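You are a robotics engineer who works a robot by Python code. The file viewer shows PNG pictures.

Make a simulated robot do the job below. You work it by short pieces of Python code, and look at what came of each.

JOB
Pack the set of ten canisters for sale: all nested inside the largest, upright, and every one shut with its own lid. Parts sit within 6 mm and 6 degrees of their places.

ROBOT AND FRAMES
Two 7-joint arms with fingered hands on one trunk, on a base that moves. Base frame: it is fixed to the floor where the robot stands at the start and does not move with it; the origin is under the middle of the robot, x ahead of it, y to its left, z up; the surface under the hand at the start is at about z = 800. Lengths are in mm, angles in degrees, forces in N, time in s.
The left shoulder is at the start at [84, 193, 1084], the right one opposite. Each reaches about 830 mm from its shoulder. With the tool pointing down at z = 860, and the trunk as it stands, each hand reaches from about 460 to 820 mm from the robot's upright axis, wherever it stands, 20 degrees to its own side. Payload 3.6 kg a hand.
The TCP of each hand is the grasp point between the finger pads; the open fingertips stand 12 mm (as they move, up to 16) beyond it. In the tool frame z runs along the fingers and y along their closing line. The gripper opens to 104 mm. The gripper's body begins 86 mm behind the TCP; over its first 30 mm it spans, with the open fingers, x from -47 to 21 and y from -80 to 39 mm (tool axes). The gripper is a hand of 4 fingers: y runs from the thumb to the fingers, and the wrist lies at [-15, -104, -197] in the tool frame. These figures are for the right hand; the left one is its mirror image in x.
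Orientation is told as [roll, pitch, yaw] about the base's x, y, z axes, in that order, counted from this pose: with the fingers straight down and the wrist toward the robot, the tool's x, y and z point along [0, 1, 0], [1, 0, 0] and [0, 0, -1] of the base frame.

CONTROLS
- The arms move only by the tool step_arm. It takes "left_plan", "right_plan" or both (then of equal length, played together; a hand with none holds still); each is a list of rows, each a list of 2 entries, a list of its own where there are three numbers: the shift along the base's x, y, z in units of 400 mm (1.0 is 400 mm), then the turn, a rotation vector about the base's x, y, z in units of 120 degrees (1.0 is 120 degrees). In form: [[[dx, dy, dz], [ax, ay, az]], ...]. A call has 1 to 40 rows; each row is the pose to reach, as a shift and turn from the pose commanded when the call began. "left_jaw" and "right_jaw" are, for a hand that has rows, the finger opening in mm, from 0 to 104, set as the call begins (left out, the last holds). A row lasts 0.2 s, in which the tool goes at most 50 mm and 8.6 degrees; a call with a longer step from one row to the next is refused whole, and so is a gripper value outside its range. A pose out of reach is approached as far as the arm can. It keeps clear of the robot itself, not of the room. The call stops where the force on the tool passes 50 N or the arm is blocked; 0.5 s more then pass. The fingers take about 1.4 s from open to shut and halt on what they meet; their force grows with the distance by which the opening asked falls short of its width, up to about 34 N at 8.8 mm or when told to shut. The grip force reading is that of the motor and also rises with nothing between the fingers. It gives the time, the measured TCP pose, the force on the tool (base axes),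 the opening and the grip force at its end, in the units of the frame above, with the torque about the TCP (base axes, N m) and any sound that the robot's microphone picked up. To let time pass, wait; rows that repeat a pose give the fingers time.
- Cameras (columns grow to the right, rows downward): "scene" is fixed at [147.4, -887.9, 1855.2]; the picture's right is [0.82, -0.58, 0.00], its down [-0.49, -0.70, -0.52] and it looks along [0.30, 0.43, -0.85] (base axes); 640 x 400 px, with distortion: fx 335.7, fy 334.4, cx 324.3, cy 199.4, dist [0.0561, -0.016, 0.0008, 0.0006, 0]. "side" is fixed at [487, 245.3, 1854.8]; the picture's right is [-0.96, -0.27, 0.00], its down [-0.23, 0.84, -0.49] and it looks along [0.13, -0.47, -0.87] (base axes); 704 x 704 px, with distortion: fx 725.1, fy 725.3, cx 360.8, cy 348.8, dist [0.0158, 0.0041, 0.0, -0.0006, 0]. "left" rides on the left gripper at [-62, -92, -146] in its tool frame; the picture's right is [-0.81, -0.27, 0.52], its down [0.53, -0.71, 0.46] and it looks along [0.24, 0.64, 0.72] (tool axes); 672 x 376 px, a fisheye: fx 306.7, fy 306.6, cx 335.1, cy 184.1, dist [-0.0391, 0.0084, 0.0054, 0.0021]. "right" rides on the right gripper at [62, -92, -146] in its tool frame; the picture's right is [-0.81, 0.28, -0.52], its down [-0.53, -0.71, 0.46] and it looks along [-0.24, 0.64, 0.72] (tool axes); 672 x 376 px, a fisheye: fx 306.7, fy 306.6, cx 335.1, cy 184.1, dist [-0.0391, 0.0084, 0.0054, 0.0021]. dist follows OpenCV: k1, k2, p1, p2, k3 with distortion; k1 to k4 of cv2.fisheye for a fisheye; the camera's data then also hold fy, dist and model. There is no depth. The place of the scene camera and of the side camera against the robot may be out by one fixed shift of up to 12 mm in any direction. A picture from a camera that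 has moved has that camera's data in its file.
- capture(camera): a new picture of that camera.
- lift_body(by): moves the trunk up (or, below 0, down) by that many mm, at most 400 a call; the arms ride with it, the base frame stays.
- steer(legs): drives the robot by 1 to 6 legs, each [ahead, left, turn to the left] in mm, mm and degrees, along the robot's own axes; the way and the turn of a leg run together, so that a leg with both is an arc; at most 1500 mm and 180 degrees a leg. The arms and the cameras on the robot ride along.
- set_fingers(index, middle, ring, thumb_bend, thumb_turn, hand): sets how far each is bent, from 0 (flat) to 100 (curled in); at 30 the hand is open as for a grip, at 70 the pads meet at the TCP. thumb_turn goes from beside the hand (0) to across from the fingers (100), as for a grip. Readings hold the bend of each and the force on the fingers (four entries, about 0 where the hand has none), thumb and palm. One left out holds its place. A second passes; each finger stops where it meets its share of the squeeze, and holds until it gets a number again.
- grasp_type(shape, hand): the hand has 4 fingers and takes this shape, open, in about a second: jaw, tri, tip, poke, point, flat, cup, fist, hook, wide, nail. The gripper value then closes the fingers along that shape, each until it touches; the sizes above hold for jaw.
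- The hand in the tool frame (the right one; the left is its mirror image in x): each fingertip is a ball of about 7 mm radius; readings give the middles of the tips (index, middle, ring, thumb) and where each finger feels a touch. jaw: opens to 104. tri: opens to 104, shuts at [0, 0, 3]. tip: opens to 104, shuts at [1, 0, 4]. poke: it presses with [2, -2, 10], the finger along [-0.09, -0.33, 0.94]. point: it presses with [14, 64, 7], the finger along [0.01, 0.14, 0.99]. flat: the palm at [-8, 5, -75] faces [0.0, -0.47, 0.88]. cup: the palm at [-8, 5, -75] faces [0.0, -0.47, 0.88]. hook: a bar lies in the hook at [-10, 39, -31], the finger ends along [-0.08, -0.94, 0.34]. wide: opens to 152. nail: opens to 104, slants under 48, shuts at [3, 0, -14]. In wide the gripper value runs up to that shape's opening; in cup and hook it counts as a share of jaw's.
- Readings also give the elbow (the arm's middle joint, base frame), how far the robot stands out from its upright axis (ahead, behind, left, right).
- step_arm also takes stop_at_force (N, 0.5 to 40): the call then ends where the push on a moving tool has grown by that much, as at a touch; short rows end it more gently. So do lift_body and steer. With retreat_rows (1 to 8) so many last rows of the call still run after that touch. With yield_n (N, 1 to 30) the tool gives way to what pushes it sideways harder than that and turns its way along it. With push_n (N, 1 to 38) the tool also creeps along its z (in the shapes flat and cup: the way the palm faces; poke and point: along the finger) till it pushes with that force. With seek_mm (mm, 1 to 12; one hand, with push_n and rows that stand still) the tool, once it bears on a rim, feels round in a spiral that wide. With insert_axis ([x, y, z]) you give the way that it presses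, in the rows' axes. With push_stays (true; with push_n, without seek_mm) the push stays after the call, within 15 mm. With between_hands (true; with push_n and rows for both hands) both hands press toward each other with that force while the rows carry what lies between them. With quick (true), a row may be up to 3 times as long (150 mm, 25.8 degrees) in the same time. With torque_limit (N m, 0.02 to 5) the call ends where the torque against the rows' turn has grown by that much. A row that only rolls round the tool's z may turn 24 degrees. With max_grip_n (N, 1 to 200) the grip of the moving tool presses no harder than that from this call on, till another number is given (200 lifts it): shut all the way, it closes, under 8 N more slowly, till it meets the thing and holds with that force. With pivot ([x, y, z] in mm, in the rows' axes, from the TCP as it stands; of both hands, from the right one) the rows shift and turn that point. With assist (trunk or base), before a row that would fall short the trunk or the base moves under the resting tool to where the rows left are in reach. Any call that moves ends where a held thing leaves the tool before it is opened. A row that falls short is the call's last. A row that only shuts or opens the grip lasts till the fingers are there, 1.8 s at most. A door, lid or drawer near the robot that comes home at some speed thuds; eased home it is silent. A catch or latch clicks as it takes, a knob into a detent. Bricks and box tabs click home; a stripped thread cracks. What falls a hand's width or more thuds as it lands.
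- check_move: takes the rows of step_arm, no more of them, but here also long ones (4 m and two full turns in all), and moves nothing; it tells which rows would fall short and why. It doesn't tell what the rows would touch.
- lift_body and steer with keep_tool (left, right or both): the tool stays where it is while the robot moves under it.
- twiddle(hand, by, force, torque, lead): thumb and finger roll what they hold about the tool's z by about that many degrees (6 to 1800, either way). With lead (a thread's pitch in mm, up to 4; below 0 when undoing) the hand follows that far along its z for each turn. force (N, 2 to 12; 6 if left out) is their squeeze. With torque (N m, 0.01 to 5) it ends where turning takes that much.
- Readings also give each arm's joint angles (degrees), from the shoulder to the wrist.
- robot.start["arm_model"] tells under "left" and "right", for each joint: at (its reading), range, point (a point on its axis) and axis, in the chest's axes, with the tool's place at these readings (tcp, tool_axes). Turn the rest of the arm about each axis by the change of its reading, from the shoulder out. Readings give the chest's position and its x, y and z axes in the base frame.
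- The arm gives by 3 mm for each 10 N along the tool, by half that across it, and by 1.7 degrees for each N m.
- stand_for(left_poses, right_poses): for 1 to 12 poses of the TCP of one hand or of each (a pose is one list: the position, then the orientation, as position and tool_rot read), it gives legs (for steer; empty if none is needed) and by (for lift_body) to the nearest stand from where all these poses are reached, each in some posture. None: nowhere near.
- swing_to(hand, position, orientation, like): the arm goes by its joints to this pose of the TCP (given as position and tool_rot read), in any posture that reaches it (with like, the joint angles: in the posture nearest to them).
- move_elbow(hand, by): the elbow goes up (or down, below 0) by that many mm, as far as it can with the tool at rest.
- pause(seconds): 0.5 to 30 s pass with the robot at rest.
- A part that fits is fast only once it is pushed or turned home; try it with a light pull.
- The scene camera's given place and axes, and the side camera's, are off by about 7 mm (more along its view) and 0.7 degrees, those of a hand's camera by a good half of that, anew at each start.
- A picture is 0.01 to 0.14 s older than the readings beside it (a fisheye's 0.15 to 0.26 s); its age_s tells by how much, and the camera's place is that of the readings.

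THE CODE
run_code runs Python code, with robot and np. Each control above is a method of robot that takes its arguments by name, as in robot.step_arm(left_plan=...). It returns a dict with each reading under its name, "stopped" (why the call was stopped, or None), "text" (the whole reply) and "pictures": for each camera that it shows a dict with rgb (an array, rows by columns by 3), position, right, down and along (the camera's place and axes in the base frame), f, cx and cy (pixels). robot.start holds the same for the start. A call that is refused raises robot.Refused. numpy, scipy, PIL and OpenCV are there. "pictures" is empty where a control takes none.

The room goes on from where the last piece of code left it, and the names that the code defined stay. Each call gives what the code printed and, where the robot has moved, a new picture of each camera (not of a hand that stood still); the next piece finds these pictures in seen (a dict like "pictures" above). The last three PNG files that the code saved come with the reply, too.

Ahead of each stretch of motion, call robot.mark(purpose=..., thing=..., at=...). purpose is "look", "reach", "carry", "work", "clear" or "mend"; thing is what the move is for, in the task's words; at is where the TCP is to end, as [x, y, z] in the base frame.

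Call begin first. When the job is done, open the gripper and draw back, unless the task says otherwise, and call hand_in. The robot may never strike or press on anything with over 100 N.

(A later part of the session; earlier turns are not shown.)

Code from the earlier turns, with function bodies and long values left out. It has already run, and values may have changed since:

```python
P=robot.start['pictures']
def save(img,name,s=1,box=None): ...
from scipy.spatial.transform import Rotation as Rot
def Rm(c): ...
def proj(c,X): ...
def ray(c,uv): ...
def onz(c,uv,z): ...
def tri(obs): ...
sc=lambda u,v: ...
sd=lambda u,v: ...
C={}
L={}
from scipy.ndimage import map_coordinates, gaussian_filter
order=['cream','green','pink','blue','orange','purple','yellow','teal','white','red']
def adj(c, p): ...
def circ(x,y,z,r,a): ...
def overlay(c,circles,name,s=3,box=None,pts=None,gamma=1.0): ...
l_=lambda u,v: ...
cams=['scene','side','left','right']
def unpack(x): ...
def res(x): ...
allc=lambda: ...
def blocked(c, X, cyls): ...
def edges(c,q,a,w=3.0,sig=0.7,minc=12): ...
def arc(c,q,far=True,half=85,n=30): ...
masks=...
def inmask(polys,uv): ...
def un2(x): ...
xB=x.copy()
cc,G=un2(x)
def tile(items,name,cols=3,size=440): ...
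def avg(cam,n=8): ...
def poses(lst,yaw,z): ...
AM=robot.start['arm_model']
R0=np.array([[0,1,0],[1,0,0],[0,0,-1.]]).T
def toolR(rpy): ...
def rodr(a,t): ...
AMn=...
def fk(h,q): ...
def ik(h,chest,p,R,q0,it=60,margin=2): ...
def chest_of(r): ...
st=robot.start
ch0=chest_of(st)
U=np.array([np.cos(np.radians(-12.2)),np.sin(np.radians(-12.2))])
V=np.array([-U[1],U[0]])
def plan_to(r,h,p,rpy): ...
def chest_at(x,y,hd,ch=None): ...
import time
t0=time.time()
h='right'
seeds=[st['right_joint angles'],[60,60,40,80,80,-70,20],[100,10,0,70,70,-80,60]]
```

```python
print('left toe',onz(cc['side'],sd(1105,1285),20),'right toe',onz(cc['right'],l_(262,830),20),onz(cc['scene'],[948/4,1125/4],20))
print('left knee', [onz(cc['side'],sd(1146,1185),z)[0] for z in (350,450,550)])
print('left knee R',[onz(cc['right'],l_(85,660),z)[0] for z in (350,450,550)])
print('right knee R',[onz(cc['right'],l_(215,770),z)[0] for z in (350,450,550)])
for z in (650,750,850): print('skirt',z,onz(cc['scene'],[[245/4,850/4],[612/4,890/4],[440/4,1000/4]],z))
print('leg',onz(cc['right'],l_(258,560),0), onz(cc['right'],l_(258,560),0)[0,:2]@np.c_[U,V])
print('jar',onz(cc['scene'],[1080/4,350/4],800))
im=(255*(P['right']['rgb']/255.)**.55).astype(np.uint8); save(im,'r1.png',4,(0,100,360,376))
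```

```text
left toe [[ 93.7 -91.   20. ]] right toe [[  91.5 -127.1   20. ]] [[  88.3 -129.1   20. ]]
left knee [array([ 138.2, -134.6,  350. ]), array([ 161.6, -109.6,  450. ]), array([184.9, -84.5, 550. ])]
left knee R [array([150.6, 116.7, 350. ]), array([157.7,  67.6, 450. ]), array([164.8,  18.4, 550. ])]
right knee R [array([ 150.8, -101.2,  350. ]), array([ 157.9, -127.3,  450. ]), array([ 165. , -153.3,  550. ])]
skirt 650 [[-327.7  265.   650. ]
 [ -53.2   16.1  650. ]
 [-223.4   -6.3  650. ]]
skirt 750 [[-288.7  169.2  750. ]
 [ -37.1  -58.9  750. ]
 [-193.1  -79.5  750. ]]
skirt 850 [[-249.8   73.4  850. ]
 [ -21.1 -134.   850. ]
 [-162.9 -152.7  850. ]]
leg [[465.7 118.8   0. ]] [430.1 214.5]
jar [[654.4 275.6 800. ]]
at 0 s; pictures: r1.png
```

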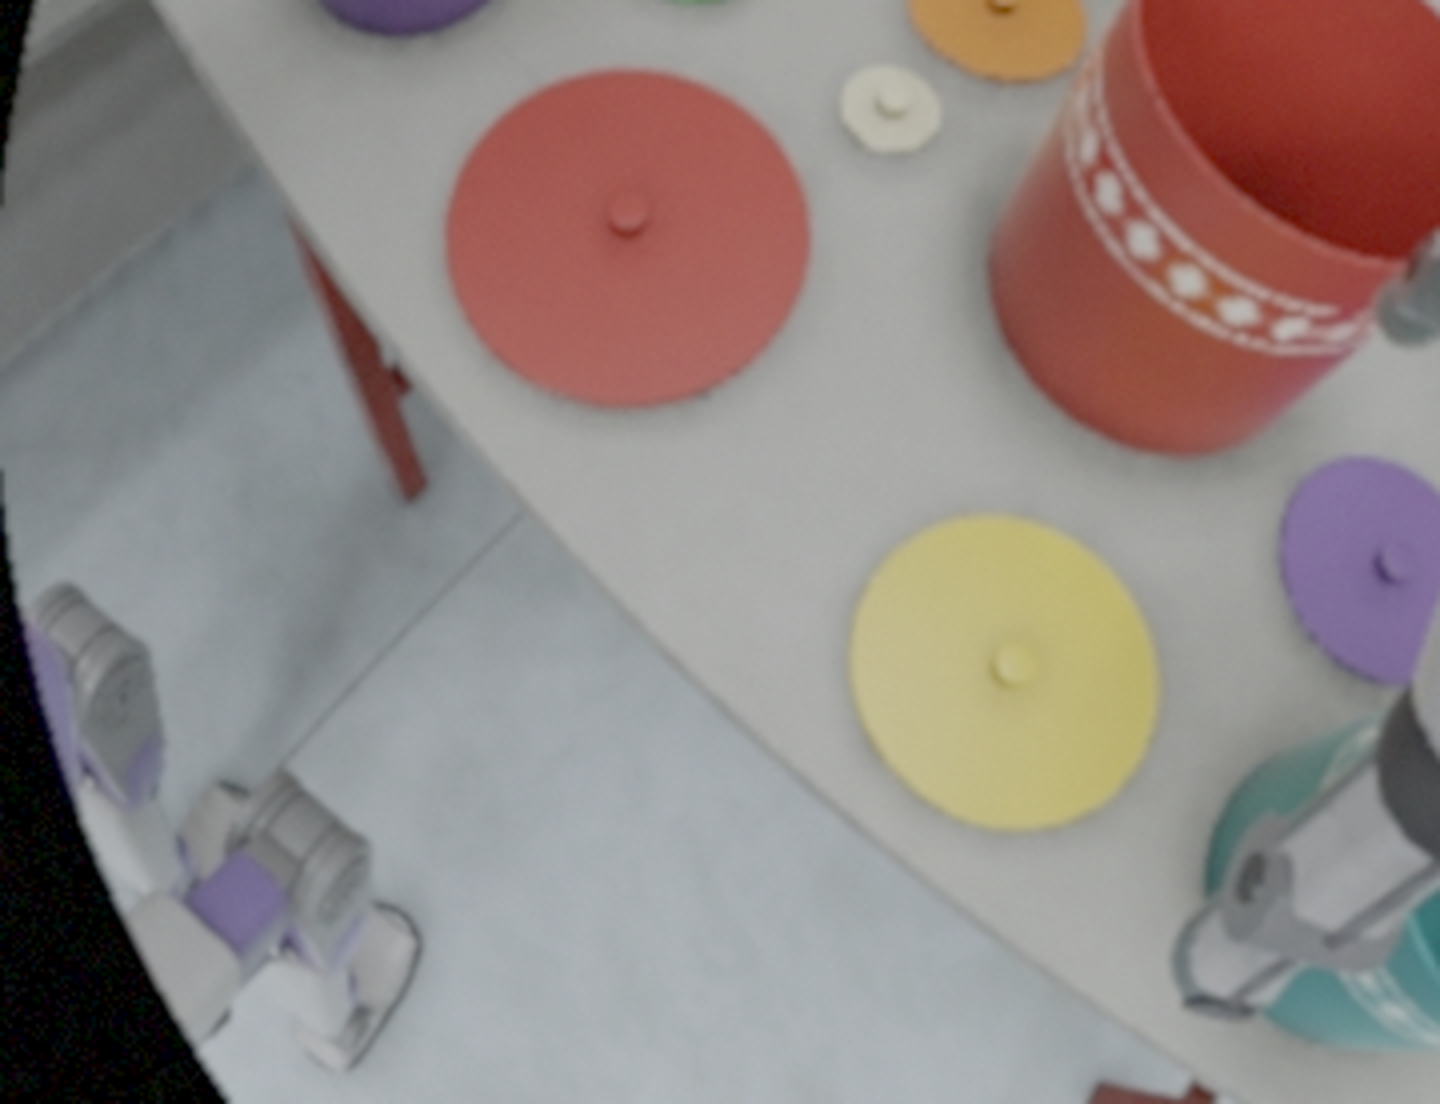

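```python
LOG=[]
def show(r,h='right'):
    print('t',r['time'],'stop',r['stopped'],'| pos',r[h+'_position'],'rot',r[h+'_tool_rot'],'F',r[h+'_force'],'T',r[h+'_torque'],'w',r[h+'_width'],'g',r[h+'_grasp_force'])
    print('   tips',r[h+'_fingertips'],'ff',r[h+'_finger forces'],'bend',r[h+'_bend'])
    print('   q',r[h+'_joint angles'],'elbow',r[h+'_elbow'],'base',r['robot x, y, heading'],'chest',r['chest position'])
    for ln in r['text'].split('\n'):
        if any(w in ln for w in('sound','heard','touch','short','click','thud','mean')): print('   >>',ln)
tgt=200*U-130*V
robot.mark(purpose='reach',thing='lid of the smallest (cream) canister',at=[613,-238,810])
r=robot.steer(legs=[[float(tgt[0]),float(tgt[1]),-12.2]]); print(r['text'])
```

```text
time: 2.0
left_position: [658.3, -334.9, 1138.7]
left_tool_rot: [0.1, 0.0, -11.9]
left_force: [0.8, 0.3, 0.3]
left_torque: [0.01, -0.02, 0.01]
left_width: 104.0
left_grasp_force: 0.1
left_shape: jaw
left_bend: [30.0, 30.0, 30.0, 30.0, 97.0]
left_finger forces: [0.0, 0.0, 0.1, 0.0, 0.0, 0.1]
left_fingertips: [[-6.4, 58.1, 2.5], [11.0, 59.0, 3.9], [27.6, 59.9, -0.1], [0.9, -59.1, 1.6]]
left_joint angles: [137.0, 8.3, -58.2, 88.7, 63.4, -115.2, 67.7]
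left_elbow: [571.8, -60.9, 1172.4]
right_position: [372.4, -654.2, 1145.1]
right_tool_rot: [0.0, 0.2, -11.9]
right_force: [0.0, 0.0, -1.0]
right_torque: [0.03, -0.02, -0.02]
right_width: 103.5
right_grasp_force: 0.0
right_shape: jaw
right_bend: [30.0, 30.0, 30.0, 30.0, 97.0]
right_finger forces: [0.0, 0.1, 0.1, 0.0, 0.0, 0.0]
right_fingertips: [[6.0, 57.5, 3.1], [-11.0, 58.9, 3.7], [-27.4, 59.0, -0.5], [0.0, -58.9, 2.3]]
right_joint angles: [-1.2, 85.9, 99.3, 116.1, 101.8, -115.2, 24.5]
right_elbow: [133.3, -700.5, 1091.8]
trunk travel left (down, up): [-315.0, 221.0]
robot x, y, heading: [151.8, -190.4, -11.8]
stands out: [599.0, 281.0, 282.0, 568.0]
chest position: [222.2, -203.3, 1094.9]
chest axes: [[0.8154, -0.1721, -0.5528], [0.207, 0.9784, 0.0006], [0.5407, -0.1149, 0.8333]]
at 2 s; pictures: scene, right, left, side
```

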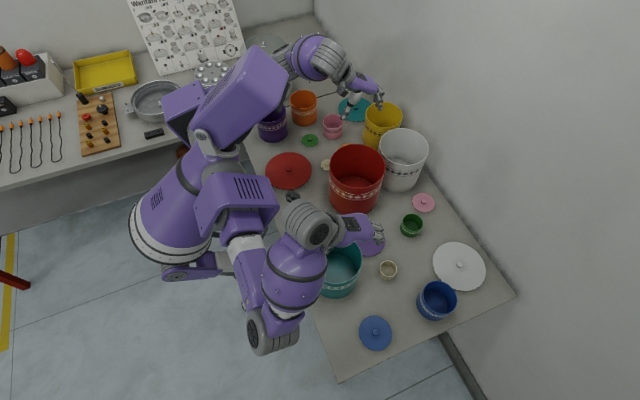

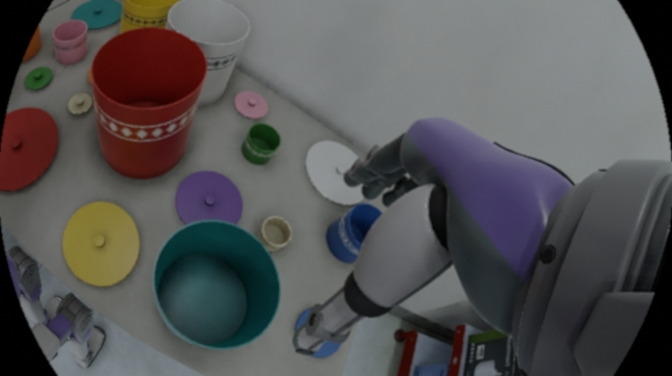

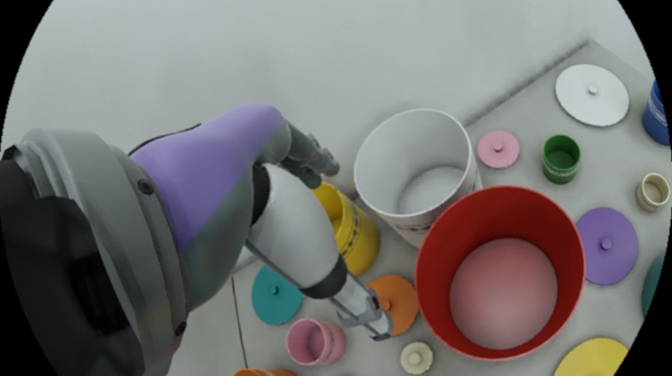

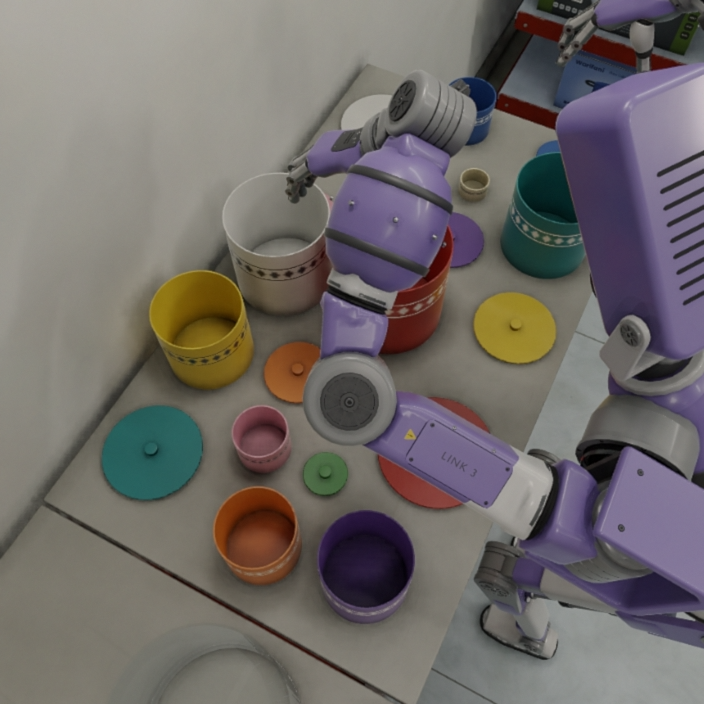

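```python
views=[('scene',P['scene'],0,masks['scene']),('side',P['side'],0,masks['side']),('left',P['left'],0,masks['left']),('right',P['right'],0,masks['right'])]
views+=[('left',seen['left'],1,masks['left']),('right',seen['right'],1,masks['right'])]
for n in ['left','right']: print({a:b for a,b in seen[n].items() if a in('position','along','age_s')})
r=robot.lift_body(by=80); print(r['text'])
```

```text
{'position': array([ 555.7, -376.6, 1283. ]), 'along': array([ 0.7,  0.1, -0.7]), 'age_s': 0.189}
{'position': array([ 295.4, -574.7, 1293.2]), 'along': array([ 0.6, -0.4, -0.7]), 'age_s': 0.208}
time: 3.6
left_position: [658.1, -332.8, 1217.4]
left_tool_rot: [0.0, 0.0, -11.9]
left_force: [-0.1, 0.8, 0.6]
left_torque: [0.0, -0.03, -0.01]
left_width: 104.0
left_grasp_force: 0.0
left_shape: jaw
left_bend: [30.0, 30.0, 30.0, 30.0, 97.0]
left_finger forces: [0.1, 0.1, 0.1, 0.0, 0.1, 0.1]
left_fingertips: [[-6.4, 58.1, 2.5], [11.0, 59.0, 3.9], [27.6, 59.9, -0.1], [0.9, -59.1, 1.6]]
left_joint angles: [131.3, 7.1, -56.8, 85.5, 60.7, -115.0, 64.6]
left_elbow: [562.6, -59.5, 1243.0]
right_position: [372.4, -652.0, 1223.8]
right_tool_rot: [0.0, 0.3, -11.9]
right_force: [-0.4, 0.6, -0.4]
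right_torque: [0.01, -0.01, 0.02]
right_width: 103.5
right_grasp_force: 0.1
right_shape: jaw
right_bend: [30.0, 30.0, 30.0, 30.0, 97.0]
right_finger forces: [0.0, 0.1, 0.0, 0.0, 0.0, 0.1]
right_fingertips: [[6.0, 57.5, 3.1], [-11.0, 58.9, 3.7], [-27.4, 59.0, -0.5], [0.0, -58.9, 2.3]]
right_joint angles: [23.8, 87.2, 68.6, 114.6, 100.0, -115.1, 24.5]
right_elbow: [131.3, -699.5, 1173.0]
trunk travel left (down, up): [-395.0, 141.0]
robot x, y, heading: [158.1, -189.7, -11.7]
stands out: [599.0, 260.0, 278.0, 567.0]
chest position: [207.7, -198.5, 1171.5]
chest axes: [[0.8582, -0.181, -0.4803], [0.2063, 0.9785, 0.0], [0.47, -0.0991, 0.8771]]
at 4 s; pictures: scene, right, left, side
```

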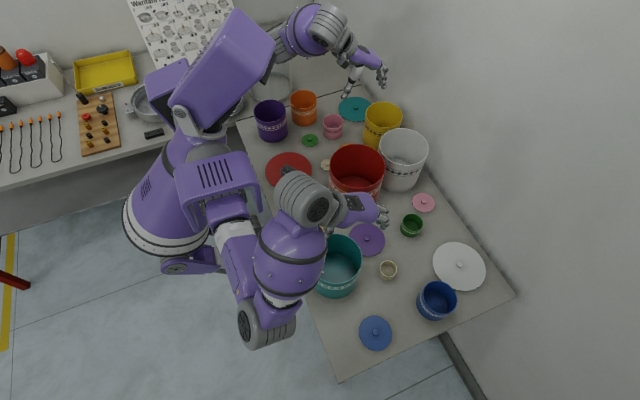

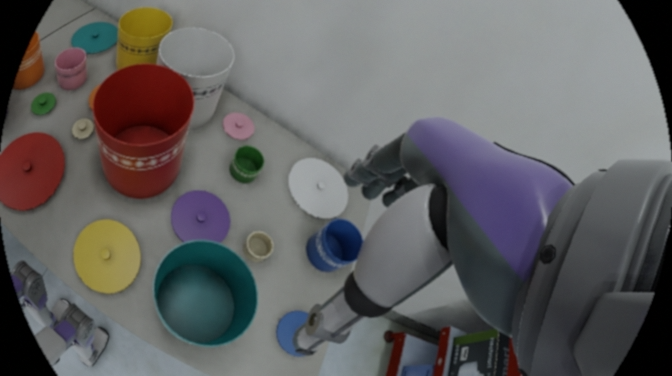

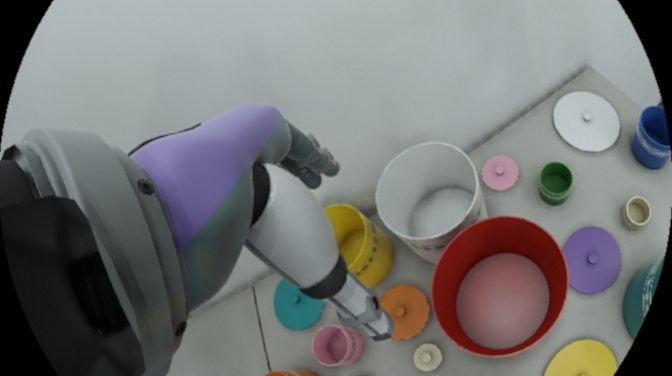

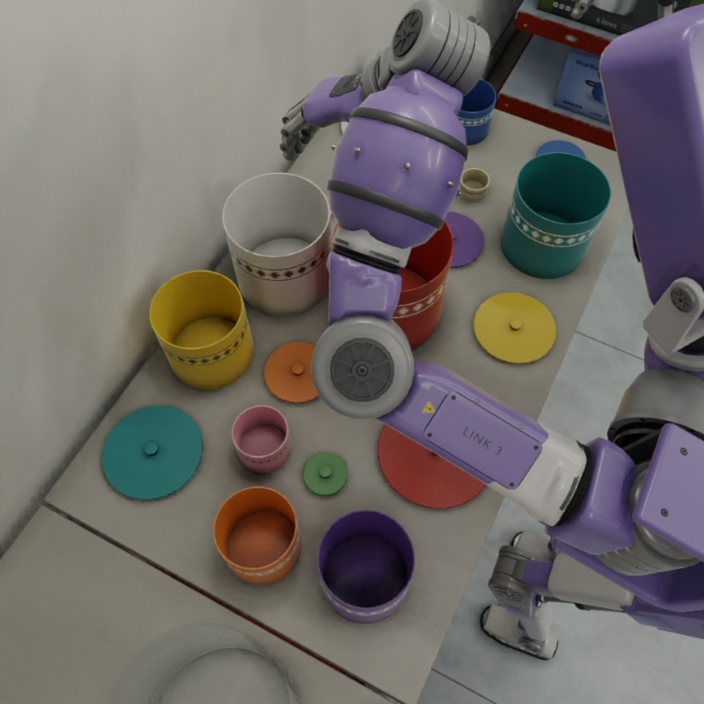

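```python
views+=[('left',seen['left'],1,masks['left']),('right',seen['right'],1,masks['right'])]
cur=r
def feat(c,k):
    key='_f'+('L' if k in('white','cream') else 'C')
    if key not in c:
        im=c['rgb'].astype(float)
        f=im.mean(2)[...,None]*1.3 if key=='_fL' else np.stack([im[...,0]-im[...,1],(im[...,0]+im[...,1])*.58-1.16*im[...,2]],-1)
        c[key]=gaussian_filter(f,(.6,.6,0))
    return c[key]
def edges(c,q,a,w=3.0,k='red',minc=5,sign=-1):
    img=feat(c,k)
    uv=proj(c,circ(*q[:4],a)); t=proj(c,circ(*q[:4],a+1e-3))-uv; n=np.c_[t[:,1],-t[:,0]]; n/=np.linalg.norm(n,axis=1)[:,None]
    ce=proj(c,q[:3]); n*=np.sign(((uv-ce)*n).sum(1))[:,None]
    s=np.arange(-w-1.5,w+1.51,.25); pts=uv[:,None,:]+s[None,:,None]*n[:,None,:]
    pr=np.stack([map_coordinates(img[...,i],[pts[...,1],pts[...,0]],order=1,mode='nearest') for i in range(img.shape[2])],-1)
    d=pr[:,4:]-pr[:,:-4]; sm=s[2:-2]
    g=np.clip(sign*d[...,0],0,None) if img.shape[2]==1 else np.linalg.norm(d,axis=2)
    gi=g*(np.abs(sm)<=w); j=gi.argmax(1); gm=gi.max(1)
    ww=np.clip(g-0.5*gm[:,None],0,None)*(np.abs(sm[None]-sm[j][:,None])<=2); off=(ww*sm).sum(1)/np.maximum(ww.sum(1),1e-9)
    H,W=img.shape[:2]
    ok=(gm>minc)&(np.abs(sm[j])<w-.1)&(uv[:,0]>5)&(uv[:,0]<W-6)&(uv[:,1]>5)&(uv[:,1]<H-6)
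    if c['model']=='fisheye': ok&=np.hypot(uv[:,0]-c['cx'],uv[:,1]-c['cy'])<320
    return uv+off[:,None]*n,n,ok
def wshift(c,p):
    c=dict(c);Rz=Rot.from_rotvec(np.radians(p[3:6])).as_matrix()
    c['position']=c['position']+p[:3]
    for a in('right','down','along'): c[a]=Rz@c[a]
    return c
def BA(x,views,ws=(3,2),gone=None,zprior=(800,2)):
    nv=len(views); x=np.r_[x,np.zeros(72+6*nv-len(x))]
    def geo(x):
        zt,lt,lb,r0,dr,h0,dh,dl=x[24:32]; cxy=x[32:52].reshape(10,2); lxy=x[52:72].reshape(10,2);G={}
        for i,k in enumerate(order):
            r=r0+dr*i
            G['rim',k]=[*cxy[i],zt+h0+dh*i,r];G['base',k]=[*cxy[i],zt,r];G['lt',k]=[*lxy[i],zt+lt,r+dl];G['lb',k]=[*lxy[i],zt+lb,r+dl]
        return G
    def cam(x,i):
        n=views[i][0];j=cams.index(n); return wshift(adj(views[i][1],x[6*j:6*j+6]),x[72+6*i:78+6*i])
    for w in ws:
        G=geo(x);obs=[]
        for i,v in enumerate(views):
            feat(v[1],'red');feat(v[1],'white'); c=cam(x,i);X=[];ob=[]
            g=v[4] if len(v)>4 else []
            for (t,k),q in G.items():
                if (('can' if t in('rim','base') else 'lid'),k) in g: continue
                if t=='base' and k in('white','cream'): continue
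                a=arc(c,q,t in('rim','lt'),half=80 if t!='base' else 70,n=24)
                uv,nn,ok=edges(c,q,a,w,k)
                ok&=~blocked(c,circ(*q,a),[G['rim',j] for j in order if (j!=k or t[0]=='l') and ('can',j) not in g])&~inmask(v[3],uv)
                if ok.sum()>3: ob.append(((t,k),a[ok],uv[ok],nn[ok]))
            obs.append(ob)
        def rv(x,i,G):
            ob=obs[i]
            if not ob: return np.zeros(0)
            X=np.vstack([circ(*G[key],a) for key,a,_,_ in ob]); return ((proj(cam(x,i),X)-np.vstack([o[2] for o in ob]))*np.vstack([o[3] for o in ob])).sum(1)/0.8
        def pri(x):
            r=[x[6*i:6*i+6]/([6,6,8,.5,.5,.5] if i<2 else [2.5,2.5,3,.3,.3,.3]) for i in range(4)]
            r.append([(x[24]-zprior[0])/zprior[1]])
            for i,v in enumerate(views): r.append(x[72+6*i:78+6*i]/([.5,.5,.5,.08,.08,.08] if v[0] in('left','right') else .01))
            return np.concatenate(r)
        for it in range(5):
            G=geo(x); r0=[rv(x,i,G) for i in range(nv)]; offs=np.cumsum([0]+[len(a) for a in r0]); p0=pri(x)
            J=np.zeros((offs[-1]+len(p0),len(x)))
            for j in range(len(x)):
                x2=x.copy();x2[j]+=1e-3;G2=geo(x2) if 24<=j<72 else G
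                for i in range(nv):
                    if (j<24 and cams[j//6]!=views[i][0]) or (j>=72 and (j-72)//6!=i): continue
                    J[offs[i]:offs[i+1],j]=(rv(x2,i,G2)-r0[i])/1e-3
                J[offs[-1]:,j]=(pri(x2)-p0)/1e-3
            rr=np.concatenate(r0); W=np.r_[1/np.sqrt(1+(rr/.6)**2),np.ones(len(p0))]; rr=np.r_[rr,p0]
            A=J*W[:,None]; x=x-np.linalg.solve(A.T@A+1e-6*np.eye(len(x)),A.T@(rr*W))
        print(np.round(x[24:32],2).tolist(),'med',np.round([np.median(np.abs(a))*.8 for a in r0],2).tolist())
    print('cams',np.round(x[:24].reshape(4,6),2).tolist()); print('views',np.round(x[72:].reshape(-1,6)[2:],2).tolist())
    return x,geo(x)
xB,G=BA(xB,views,(4,3,2))
camp={n:xB[6*i:6*i+6] for i,n in enumerate(cams)}
for k in order:
    C[k]=list(G['rim',k]);L[k]=list(G['lt',k]);print(k,np.array(C[k]),np.array(L[k]))
```

```text
[798.05, 2.98, 3.18, 26.53, 7.05, 30.92, 17.05, 0.37] med [0.1, 0.15, 0.14, 0.16, 0.15, 0.26, 0.15, 0.18]
[798.14, 3.23, 3.02, 26.63, 7.04, 31.13, 17.05, 0.31] med [0.11, 0.14, 0.13, 0.18, 0.15, 0.17, 0.15, 0.19]
[798.12, 3.26, 3.05, 26.63, 7.04, 31.16, 17.04, 0.32] med [0.11, 0.14, 0.14, 0.18, 0.15, 0.17, 0.15, 0.19]
cams [[-6.4, 7.98, -2.82, 0.09, 0.04, -0.22], [-0.54, 1.46, 1.35, -0.19, 0.51, -0.06], [-1.22, -0.56, -4.68, -0.22, 0.0, 0.03], [1.25, 0.48, 0.12, 0.05, -0.32, 0.07]]
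views [[-0.14, -0.13, 0.05, -0.01, -0.0, -0.06], [0.46, -0.44, 0.08, -0.03, -0.03, -0.1], [-0.13, 1.26, -0.13, 0.16, 0.05, 0.17], [-0.14, 1.59, -1.11, 0.14, 0.12, 0.19], [0.24, -1.16, 0.21, -0.14, -0.04, -0.1], [-0.23, -1.11, 1.04, -0.08, -0.1, -0.08]]
cream [ 519.3 -705.7  829.3   26.6] [ 613.8 -239.2  801.4   26.9]
green [ 686.4 -630.7  846.3   33.7] [626.8 -93.8 801.4  34. ]
pink [ 729.6 -110.9  863.4   40.7] [ 798.4 -580.2  801.4   41. ]
blue [ 563.6 -861.2  880.4   47.7] [ 367.3 -825.7  801.4   48.1]
orange [682.6  32.  897.5  54.8] [ 719.2 -247.6  801.4   55.1]
purple [529.7  36.6 914.5  61.8] [ 536.3 -577.9  801.4   62.1]
yellow [ 868.4 -247.2  931.5   68.9] [ 392.2 -425.9  801.4   69.2]
teal [ 371.9 -615.1  948.6   75.9] [892.3 -58.6 801.4  76.2]
white [ 800.8 -425.9  965.6   82.9] [ 723.7 -821.1  801.4   83.3]
red [ 608.7 -408.5  982.7   90. ] [ 472.6 -174.   801.4   90.3]
at 4 s; pictures: none, as the robot has not moved
```

```python
from scipy.interpolate import PchipInterpolator
def path(wp,vmax=44,amax=7.5,ease=True,n=None,acc=18):
    # wp: rows of [x,y,z,roll,pitch,yaw]; first is the present pose. Smooth, eased samples.
    wp=np.array(wp,float); d=np.maximum(np.linalg.norm(np.diff(wp[:,:3],axis=0),axis=1),np.linalg.norm(np.diff(wp[:,3:],axis=0),axis=1)*vmax/amax)+1e-6
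    s=np.r_[0,np.cumsum(d)]; f=PchipInterpolator(s,wp); ss=np.linspace(0,s[-1],600); Q=f(ss)
    dl=np.maximum(np.linalg.norm(np.diff(Q[:,:3],axis=0),axis=1),np.linalg.norm(np.diff(Q[:,3:],axis=0),axis=1)*vmax/amax); l=np.r_[0,np.cumsum(dl)]
    m=n or 1
    while True:
        i=np.arange(m); v=np.minimum(np.minimum(acc*(i+1),acc*.75*(m-i)),vmax) if ease else np.full(m,vmax,float)
        if n or v.sum()>=l[-1]: break
        m+=1
    t=np.cumsum(v)/v.sum()*l[-1]
    return f(np.interp(t,l,ss))
def pose(h='right',r=None):
    r=r or cur; return np.r_[r[h+'_position'],r[h+'_tool_rot']]
def rows(p0,Q):
    Ra=toolR(p0[3:]); return [[[float(a) for a in (q[:3]-p0[:3])/400],[float(a) for a in np.degrees(Rot.from_matrix(toolR(q[3:])@Ra.T).as_rotvec())/120]] for q in Q]
# spheres of the right hand in the tool frame
HS=[([0,0,-20],28),([-12,25,-55],38),([0,-30,-60],28),([-12,10,-100],38),([-12,-35,-110],42),([-15,-71,-153],50),([-15,-104,-197],58),([62,-92,-146],28),([35,-88,-155],22)]
obst={k:list(C[k]) for k in order}
def cyl_d(p,q):
    dr=np.hypot(p[0]-q[0],p[1]-q[1])-q[3]; dz=p[2]-q[2]
    return max(dr,dz) if min(dr,dz)<0 else np.hypot(dr,dz)
def clear(Q,h='right',skip=(),r=None,held=None,verbose=True):
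    r=r or cur; q=np.array(r[h+'_joint angles']); ch=chest_of(r); worst={}; emax=0
    for i,p in enumerate(Q):
        R=toolR(p[3:]); q,e,pts=ik(h,ch,p[:3],R,q,it=25,margin=0); emax=max(emax,e)
        sp=[('hand',p[:3]+R@(np.array(c)*([1,1,1] if h=='right' else [-1,1,1])),rr) for c,rr in HS]
        sp+=[('fore',pts[3]+(pts[5]-pts[3])*t,rr) for t,rr in[(0,62),(.25,50),(.5,68),(.7,74),(.9,60)]]+[('upper',pts[2]+(pts[3]-pts[2])*t,55) for t in(0,.35,.7)]
        for k,o in obst.items():
            if k in skip: continue
            for nm,c,rr in sp:
                d=cyl_d(c,o)-rr
                if d<worst.get(nm,(1e9,))[0]: worst[nm]=(round(d),k,i)
            if held:
                dr=np.hypot(p[0]-o[0],p[1]-o[1])-o[3]-held[0]; dz=p[2]-held[1]-o[2]; d=max(dr,dz)
                if d<worst.get('held',(1e9,))[0]: worst['held']=(round(d),k,i)
    if verbose: print('rows',len(Q),'ikerr %.1f'%emax,worst,'q',q,'elbow',pts[3])
    return worst
def chk(Q,h='right'):
    t=robot.check_move(**{h+'_plan':rows(pose(h),Q)})['text']; print('check:',t.split('\n'+h+' fingertips')[0])
def go(Q,h='right',jaw=None,quiet=False,**kw):
    global cur
    a={h+'_plan':rows(pose(h),Q)}
    if jaw is not None: a[h+'_jaw']=jaw
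    cur=robot.step_arm(**a,**kw); LOG.append({k:v for k,v in cur.items() if k!='pictures'})
    if not quiet: show(cur,h)
    return cur
for z in (950,1000,1050,1100): print(z,onz(adj(P['scene'],camp['scene']),[1065/4,175/4],z))
obst['jar']=[654,276,1060,110]
QL=path([pose('left'),[610,-30,1180,0,0,8],[380,270,1130,0,0,45]])
QR=path([pose(),[500,-480,1150,0,0,-2],[600,-262,1040,0,0,10],[613.8,-239.2,900,0,0,10]])
n=max(len(QL),len(QR)); print(len(QL),len(QR))
clear(QL,'left');clear(QR);chk(QL,'left');chk(QR)
clear(np.vstack([QR,[[613.8,-239.2,812,0,0,10]]]))
```

```text
950 [[708.8 355.4 950. ]]
1000 [[ 677.1  286.4 1000. ]]
1050 [[ 645.5  217.5 1050. ]]
1100 [[ 613.9  148.5 1100. ]]
18 17
rows 18 ikerr 19.9 {'hand': (111, 'jar', 12), 'fore': (125, 'jar', 7), 'upper': (153, 'jar', 6)} q [ 139.2  135.9  -49.9  136.5   87.8 -115.    44.5] elbow [ 115.1  256.1 1106.3]
rows 17 ikerr 43.4 {'hand': (27, 'red', 16), 'fore': (63, 'red', 16), 'upper': (138, 'teal', 16)} q [-66.  147.  102.1 124.6  41.  -85.4  68.6] elbow [ 425.3 -590.1 1135.1]
check: left hand would fall short: row 12, 13, 14, 15, 16, 17, 18 (row 12: joint 1, 6 at its end (1 is at the shoulder); short by 43.0 mm and 4.0 degrees; another posture of the arm reaches the last pose; with assist the robot looks for a place from which the rows are in reach)
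check: right hand would fall short: row 12, 13, 14, 15, 16, 17 (row 12: joint 2 at its end (1 is at the shoulder); short by 8.0 mm and 0.0 degrees; another posture of the arm reaches the last pose; with assist the robot looks for a place from which the rows are in reach)
rows 18 ikerr 47.6 {'hand': (15, 'red', 17), 'fore': (-5, 'red', 17), 'upper': (132, 'teal', 17)} q [-66.  147.   65.8 119.2  30.5 -52.3  88.7] elbow [ 423.1 -591.6 1127.3]
at 4 s; pictures: scene, side
```

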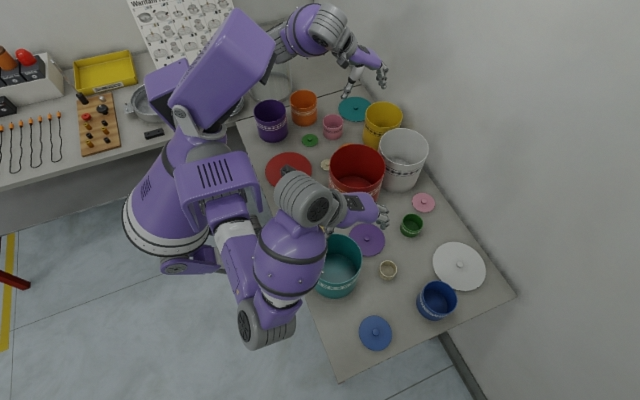

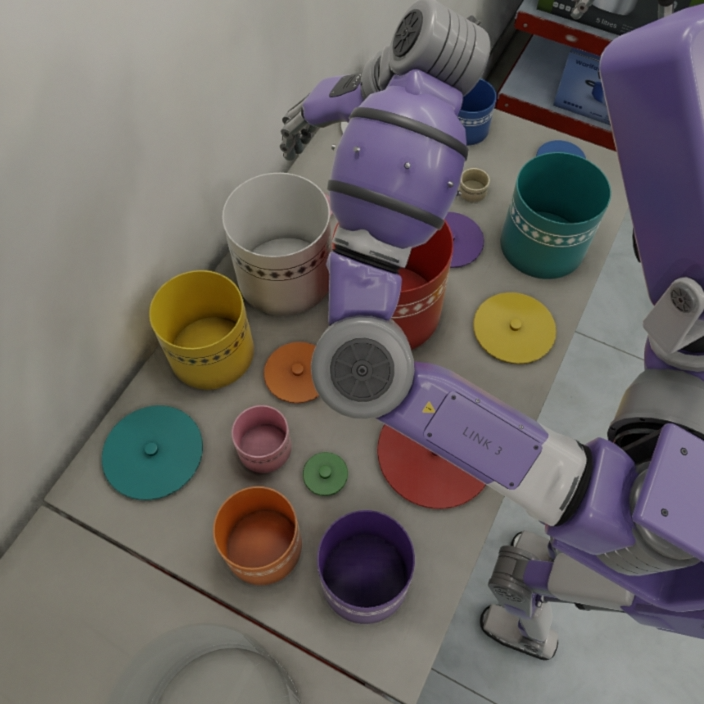

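```python
rng=np.random.default_rng(0)
def sols(h,p,ch=None,n=40,pr=True):
    ch=ch or chest_of(cur); rg=AMn[h]['rg']; out=[]
    for i in range(n):
        q0=np.array([rng.uniform(20,160),rng.uniform(-10,80),rng.uniform(-100,100),80,rng.uniform(-120,120),-70,rng.uniform(-90,90)])
        q,e,pts=ik(h,ch,p[:3],toolR(p[3:]),q0,it=30,margin=3)
        if e<1 and q[1]<90 and q[5]<0: out.append(np.r_[q,pts[3]])
    out=sorted(out,key=lambda a:a[-1]); o2=[]
    for o in out:
        if not o2 or abs(o[-1]-o2[-1][-1])>25: o2.append(o)
    if pr:
        print(h,p)
        for o in o2: print('   ',np.round(o).astype(int))
    return o2
for p in ([614,-239,812,0,0,10],[614,-239,1060,0,0,10],[519,-706,840,0,0,-20],[519,-706,1040,0,0,-20]): sols('right',p)
for p in ([380,270,1130,0,0,45],[420,280,1100,0,0,30],[450,250,1130,0,-20,20]): sols('left',p)
```

```text
right [614, -239, 812, 0, 0, 10]
    [  43   -2  -35  113   -3  -90   14  288 -382  866]
    [  55   11  -50  113    9  -89   33  328 -461  892]
    [  65   18  -61  113   16  -86   46  358 -500  924]
    [  73   21  -70  113   20  -83   54  379 -522  953]
    [  85   24  -83  113   25  -78   65  407 -541  999]
    [  95   24  -93  113   29  -74   74  428 -547 1040]
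    [ 118   18 -119  113   35  -61   96  468 -524 1144]
right [614, -239, 1060, 0, 0, 10]
    [ 100   13  -52  117   49 -112   56  469 -497 1081]
    [ 105   16  -57  117   54 -107   60  468 -515 1107]
    [ 112   20  -64  117   59 -101   64  464 -531 1139]
    [ 121   23  -74  117   65  -92   69  457 -546 1183]
    [ 130   25  -84  117   69  -83   73  446 -552 1225]
right [519, -706, 840, 0, 0, -20]
    [  45   12   39  110   18  -97  -25  271 -491  878]
    [  31   32   25  110   35  -85   -2  185 -571  905]
    [  26   41   20  110   40  -79    6  159 -603  933]
    [  22   50   16  110   45  -72   14  140 -632  967]
    [  18   61   11  110   49  -63   23  128 -661 1014]
    [  96  -14   91  110  -30  -89  -87  474 -401 1042]
    [ 112  -12  106  110  -39  -80 -100  494 -417 1115]
    [  42   89  -36  110   53  -39   47  148 -701 1146]
    [ 135    1  130  110  -50  -59 -122  478 -479 1232]
right [519, -706, 1040, 0, 0, -20]
    [  57   49   20  113   48 -112   10  253 -651 1001]
    [  50   62   16  113   59 -100   19  204 -679 1040]
    [  45   70   15  113   65  -92   23  178 -691 1072]
    [  39   76   15  113   69  -86   26  161 -697 1100]
    [  30   81   20  113   72  -80   27  149 -700 1125]
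    [ 123  -14   80  113  -61  -98  -87  496 -410 1192]
    [ 161   -8  117  113  -84  -59  -99  422 -424 1364]
left [380, 270, 1130, 0, 0, 45]
    [ -44   42  131  137   89 -112   45  104  251 1115]
    [ 136   25   49  137  -89 -112 -103  547   80 1260]
    [ 141   21   50  137  -91 -105 -103  543   62 1286]
    [ 148   15   52  137  -93  -96 -102  530   38 1320]
left [420, 280, 1100, 0, 0, 30]
    [ -27   47  115  133   82 -112   29  152  262 1064]
    [ 135   22   60  133  -82 -112 -110  552   71 1253]
    [ 140   20   61  133  -85 -106 -111  546   59 1278]
    [ 161   10   68  133  -93  -82 -111  494   20 1373]
left [450, 250, 1130, 0, -20, 20]
at 4 s; pictures: none, as the robot has not moved
```

```python
def rpy_of(R): return Rot.from_matrix(R@R0.T).as_euler('xyz',degrees=True)
def fkw(h,q,r=None):
    cp,cR=chest_of(r or cur); t,T,pts,ax=fk(h,q); return np.r_[cR@t+cp,rpy_of(cR@T)],pts@cR.T+cp
def simswing(h,q1):
    q0=np.array(cur[h+'_joint angles'])
    for t in np.linspace(0,1,6):
        p,pts=fkw(h,q0+(np.array(q1)-q0)*t); print('  ',np.round(p),'elbow',np.round(pts[3]),'j6',np.round(pts[5]))
print('right');simswing('right',[112,20,-64,117,59,-101,64])
print('left a');simswing('left',[-27,47,115,133,82,-112,29])
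print('left b');simswing('left',[110,70,-40,95,75,-100,45])
print('left c');simswing('left',[60,70,10,110,80,-105,25])
```

```text
right
   [ 373. -651. 1225.    0.    0.  -12.] elbow [ 132. -699. 1173.] j6 [ 268. -645. 1423.]
   [ 419. -657. 1146.   14.    5.  -19.] elbow [ 158. -697. 1100.] j6 [ 316. -688. 1342.]
   [ 497. -601. 1087.   23.   10.  -16.] elbow [ 225. -680. 1049.] j6 [ 401. -667. 1278.]
   [ 573. -490. 1066.   24.   11.   -8.] elbow [ 316. -647. 1038.] j6 [ 490. -573. 1257.]
   [ 614. -357. 1068.   16.    7.    1.] elbow [ 403. -597. 1072.] j6 [ 534. -427. 1265.]
   [ 616. -244. 1061.   -0.    0.    9.] elbow [ 463. -533. 1139.] j6 [ 516. -275. 1259.]
left a
   [ 658. -333. 1218.   -0.    0.  -12.] elbow [ 563.  -62. 1246.] j6 [ 559. -296. 1415.]
   [ 673. -264. 1149.  -32.   15.  -23.] elbow [ 569.   -6. 1088.] j6 [ 663. -134. 1330.]
   [ 685. -109. 1052.  -53.   19.  -16.] elbow [489.  70. 959.] j6 [ 669.   70. 1186.]
   [616.  81. 972. -51.  21.   6.] elbow [354. 150. 910.] j6 [ 541.  237. 1114.]
   [496. 228. 994. -30.  14.  28.] elbow [225. 218. 955.] j6 [ 390.  298. 1179.]
   [ 420.  280. 1100.   -0.   -0.   31.] elbow [ 152.  262. 1063.] j6 [ 322.  241. 1297.]
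left b
   [ 658. -333. 1218.   -0.    0.  -12.] elbow [ 563.  -62. 1246.] j6 [ 559. -296. 1415.]
   [ 706. -256. 1208.   -5.    3.   -8.] elbow [ 571.    7. 1223.] j6 [ 619. -210. 1409.]
   [ 740. -171. 1194.   -9.    5.   -4.] elbow [ 563.   74. 1200.] j6 [ 657. -118. 1395.]
   [ 756.  -82. 1179.  -12.    6.    1.] elbow [ 538.  138. 1181.] j6 [ 672.  -26. 1378.]
   [ 755.    9. 1167.  -14.    6.    6.] elbow [ 499.  195. 1169.] j6 [ 665.   62. 1365.]
   [ 737.   97. 1162.  -14.    5.   11.] elbow [ 447.  241. 1165.] j6 [ 638.  139. 1358.]
left c
   [ 658. -333. 1218.   -0.    0.  -12.] elbow [ 563.  -62. 1246.] j6 [ 559. -296. 1415.]
   [ 694. -256. 1176.  -11.    9.  -15.] elbow [ 577.    9. 1174.] j6 [ 637. -185. 1381.]
   [ 715. -162. 1132.  -20.   12.  -16.] elbow [ 559.   82. 1112.] j6 [ 676.  -67. 1331.]
   [ 714.  -59. 1095.  -22.   12.  -14.] elbow [ 515.  152. 1072.] j6 [ 671.   43. 1289.]
   [ 691.   38. 1078.  -19.   10.  -10.] elbow [ 457.  214. 1064.] j6 [ 635.  126. 1275.]
   [ 657.  111. 1089.   -9.    7.  -10.] elbow [ 401.  259. 1090.] j6 [ 586.  169. 1293.]
at 4 s; pictures: none, as the robot has not moved
```

```python
obst['jar']=[660,280,1020,110]
for wp in ([[700,0,1170,0,0,8],[540,380,1130,0,0,45]],[[690,20,1150,0,0,10],[480,380,1100,0,0,50]],[[700,0,1170,0,0,8],[600,340,1140,0,0,35]],[[690,20,1150,0,0,10],[420,400,1100,0,0,60]]):
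    QL=path([pose('left')]+wp); clear(QL,'left'); chk(QL,'left')
```

```text
rows 20 ikerr 0.2 {'hand': (105, 'jar', 17), 'fore': (121, 'jar', 8), 'upper': (158, 'jar', 8)} q [114.  118.1 -56.5 104.   74.5 -90.2  39.5] elbow [ 202.6  292.4 1188.2]
check: every row is in reach
rows 20 ikerr 0.2 {'hand': (80, 'jar', 16), 'fore': (118, 'jar', 7), 'upper': (155, 'jar', 7)} q [114.8 131.2 -62.7 114.   76.4 -84.8  44. ] elbow [ 135.9  270.9 1188. ]
check: every row is in reach
rows 18 ikerr 0.2 {'hand': (112, 'jar', 17), 'fore': (123, 'jar', 8), 'upper': (158, 'jar', 7)} q [113.4 107.6 -53.1 101.   74.2 -91.8  36. ] elbow [ 258.8  298.8 1186. ]
check: every row is in reach
rows 22 ikerr 0.2 {'hand': (83, 'jar', 16), 'fore': (117, 'jar', 8), 'upper': (154, 'jar', 7)} q [116.9 139.  -63.2 115.9  74.9 -87.6  46.6] elbow [  97.5  250.7 1181.8]
check: every row is in reach
at 4 s; pictures: scene, side
```

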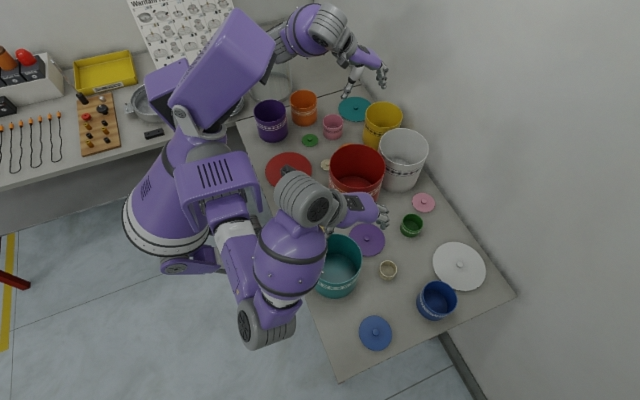

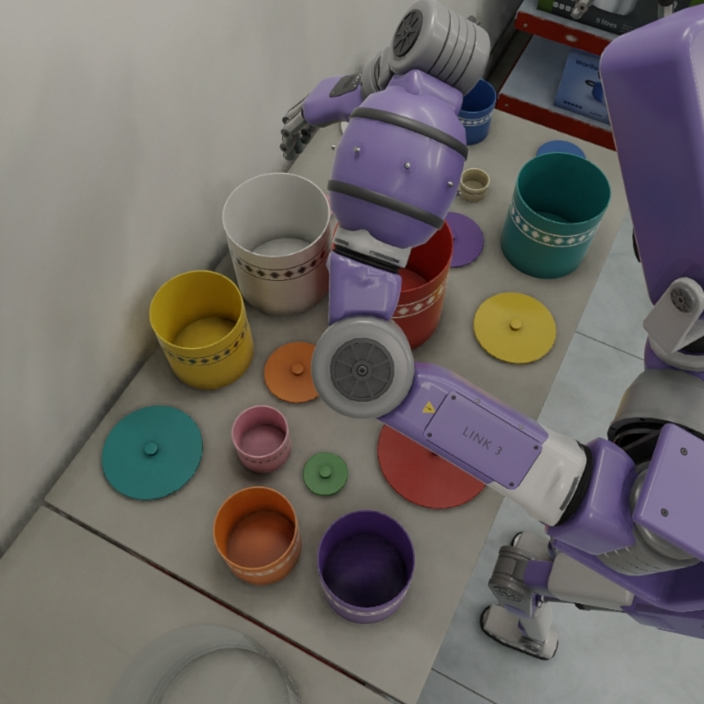

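```python
robot.mark(purpose='clear',thing='left hand out of the way of the canisters',at=[540,380,1135])
go(path([pose('left'),[700,0,1175,0,0,8],[540,380,1135,0,0,45]]),'left')
robot.mark(purpose='reach',thing='lid of the smallest (cream) canister',at=[614,-239,815])
cur=robot.swing_to(hand='right',position=[614,-239,1060],orientation=[0,0,5],like=[115,18,-66,117,59,-99,62]); show(cur)
```

```text
t 8.6 stop None | pos [542.6, 378.4, 1135.3] rot [-0.2, -0.1, 45.0] F [0.6, -0.2, -0.4] T [0.02, 0.05, -0.01] w 104.0 g 0.1
   tips [[-6.4, 58.1, 2.5], [11.0, 59.0, 3.9], [27.6, 59.9, -0.1], [0.9, -59.1, 1.6]] ff [0.0, 0.0, 0.1, 0.1, 0.1, 0.1] bend [30.0, 30.0, 30.0, 30.0, 97.0]
   q [139.7, 111.3, -68.4, 103.5, 64.4, -103.4, 35.1] elbow [240.9, 295.2, 1138.0] base [158.1, -189.7, -11.7] chest [207.4, -198.4, 1171.8]
t 13.3 stop None | pos [613.3, -238.9, 1060.1] rot [0.0, 0.0, 5.2] F [0.0, -0.6, 1.0] T [-0.02, -0.01, 0.0] w 103.8 g 0.1
   tips [[6.0, 57.5, 3.1], [-11.0, 58.9, 3.7], [-27.4, 59.0, -0.5], [0.0, -58.9, 2.3]] ff [0.0, 0.1, 0.1, 0.0, 0.0, 0.0] bend [30.0, 30.0, 30.0, 30.0, 97.0]
   q [112.6, 18.4, -65.1, 117.1, 57.7, -103.3, 69.2] elbow [469.5, -524.9, 1141.3] base [158.1, -189.7, -11.7] chest [207.1, -199.0, 1171.5]
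at 13 s; pictures: scene, right, left, side
```

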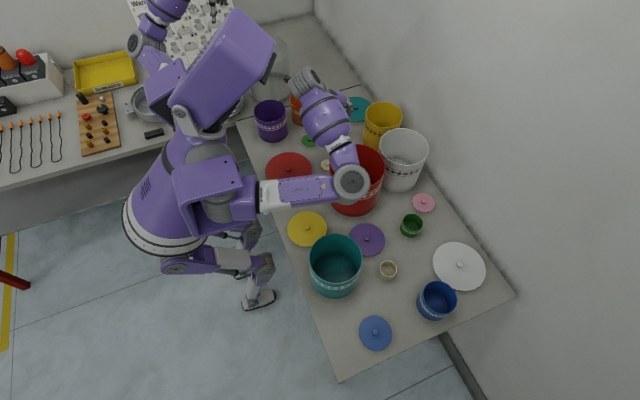

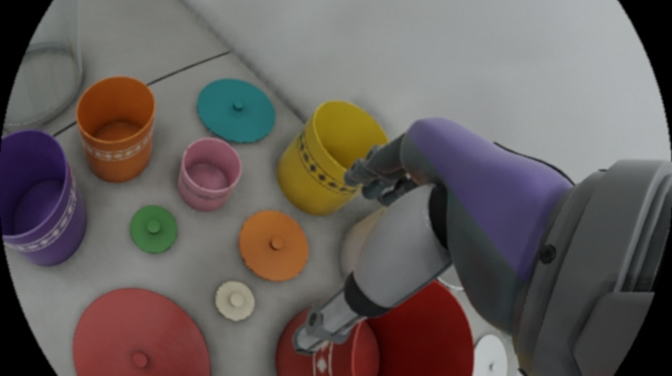

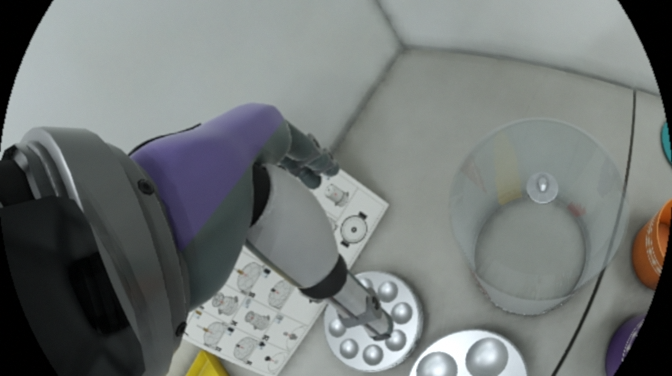

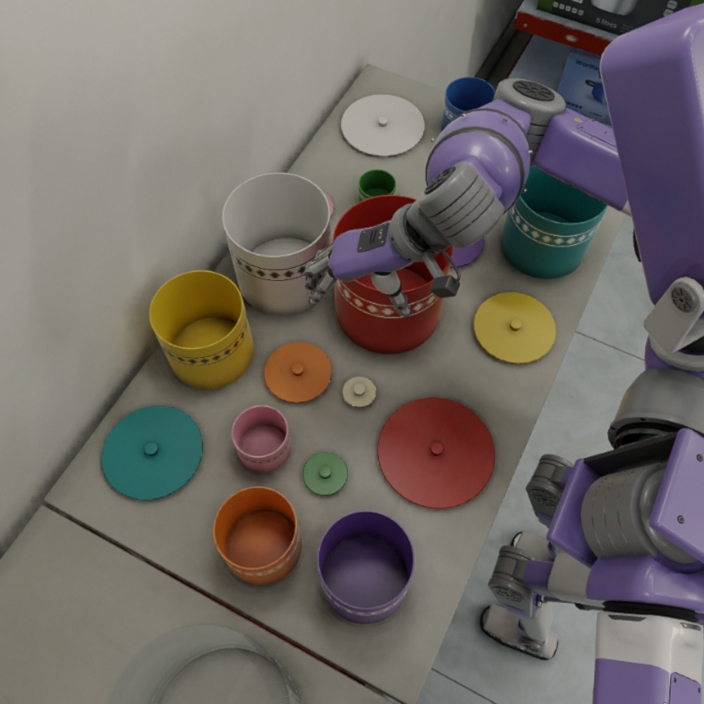

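```python
views.append(('right',robot.capture(camera='right')['pictures']['right'],1,masks['right']))
cur=robot.grasp_type(shape='tri',hand='right'); show(cur)
Q=path([pose(),[613.8,-239.2,865,0,0,5]]); clear(Q); clear(np.vstack([Q,[[613.8,-239.2,812,0,0,5]]])); chk(Q)
go(Q,jaw=36)
save(cur['pictures']['right']['rgb'],'r.png',2.2)
```

```text
t 14.2 stop None | pos [613.3, -238.9, 1060.1] rot [0.0, 0.0, 5.2] F [0.0, -0.2, 0.1] T [-0.01, -0.01, 0.0] w 102.0 g 0.2
   tips [[9.5, 57.5, 3.4], [-8.8, 57.9, 4.3], [-24.8, -7.3, -51.0], [0.0, -58.9, 2.3]] ff [0.1, 0.1, 0.0, 0.0, 0.1, 0.0] bend [31.0, 30.0, 92.0, 30.0, 97.0]
   q [112.6, 18.4, -65.1, 117.1, 57.7, -103.3, 69.2] elbow [469.5, -524.9, 1141.3] base [158.1, -189.7, -11.7] chest [207.1, -199.0, 1171.5]
rows 7 ikerr 0.2 {'hand': (25, 'red', 6), 'fore': (12, 'red', 6), 'upper': (63, 'teal', 6)} q [ 93.3  23.  -83.2 116.9  32.1 -86.4  72.9] elbow [ 430.3 -540.1 1037. ]
rows 8 ikerr 0.2 {'hand': (22, 'red', 7), 'fore': (-17, 'red', 7), 'upper': (46, 'teal', 7)} q [ 88.5  23.  -87.2 112.5  25.6 -80.6  73.7] elbow [ 418.4 -537.4 1013.3]
check: every row is in reach
t 16.1 stop None | pos [612.9, -239.3, 866.4] rot [0.0, 0.0, 4.7] F [0.1, -1.1, -0.2] T [0.0, -0.02, 0.0] w 36.8 g 0.0
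   tips [[8.8, 24.9, 3.1], [-9.2, 25.3, 3.1], [-24.8, -7.0, -55.3], [-0.1, -26.0, 2.6]] ff [0.1, 0.0, 0.0, 0.0, 0.0, 0.1] bend [57.0, 56.0, 95.0, 56.0, 100.0]
   q [95.6, 23.1, -85.6, 117.1, 33.2, -85.6, 75.3] elbow [433.0, -542.6, 1045.7] base [158.1, -189.7, -11.7] chest [207.1, -199.0, 1171.7]
Traceback (most recent call last):
  File "code19", line 6, in <module>
    save(cur['pictures']['right']['rgb'],'r.png',2.2)
         ~~~~~~~~~~~~~~~^^^^^^^^^
KeyError: 'right'
at 16 s; pictures: scene, right, side
```

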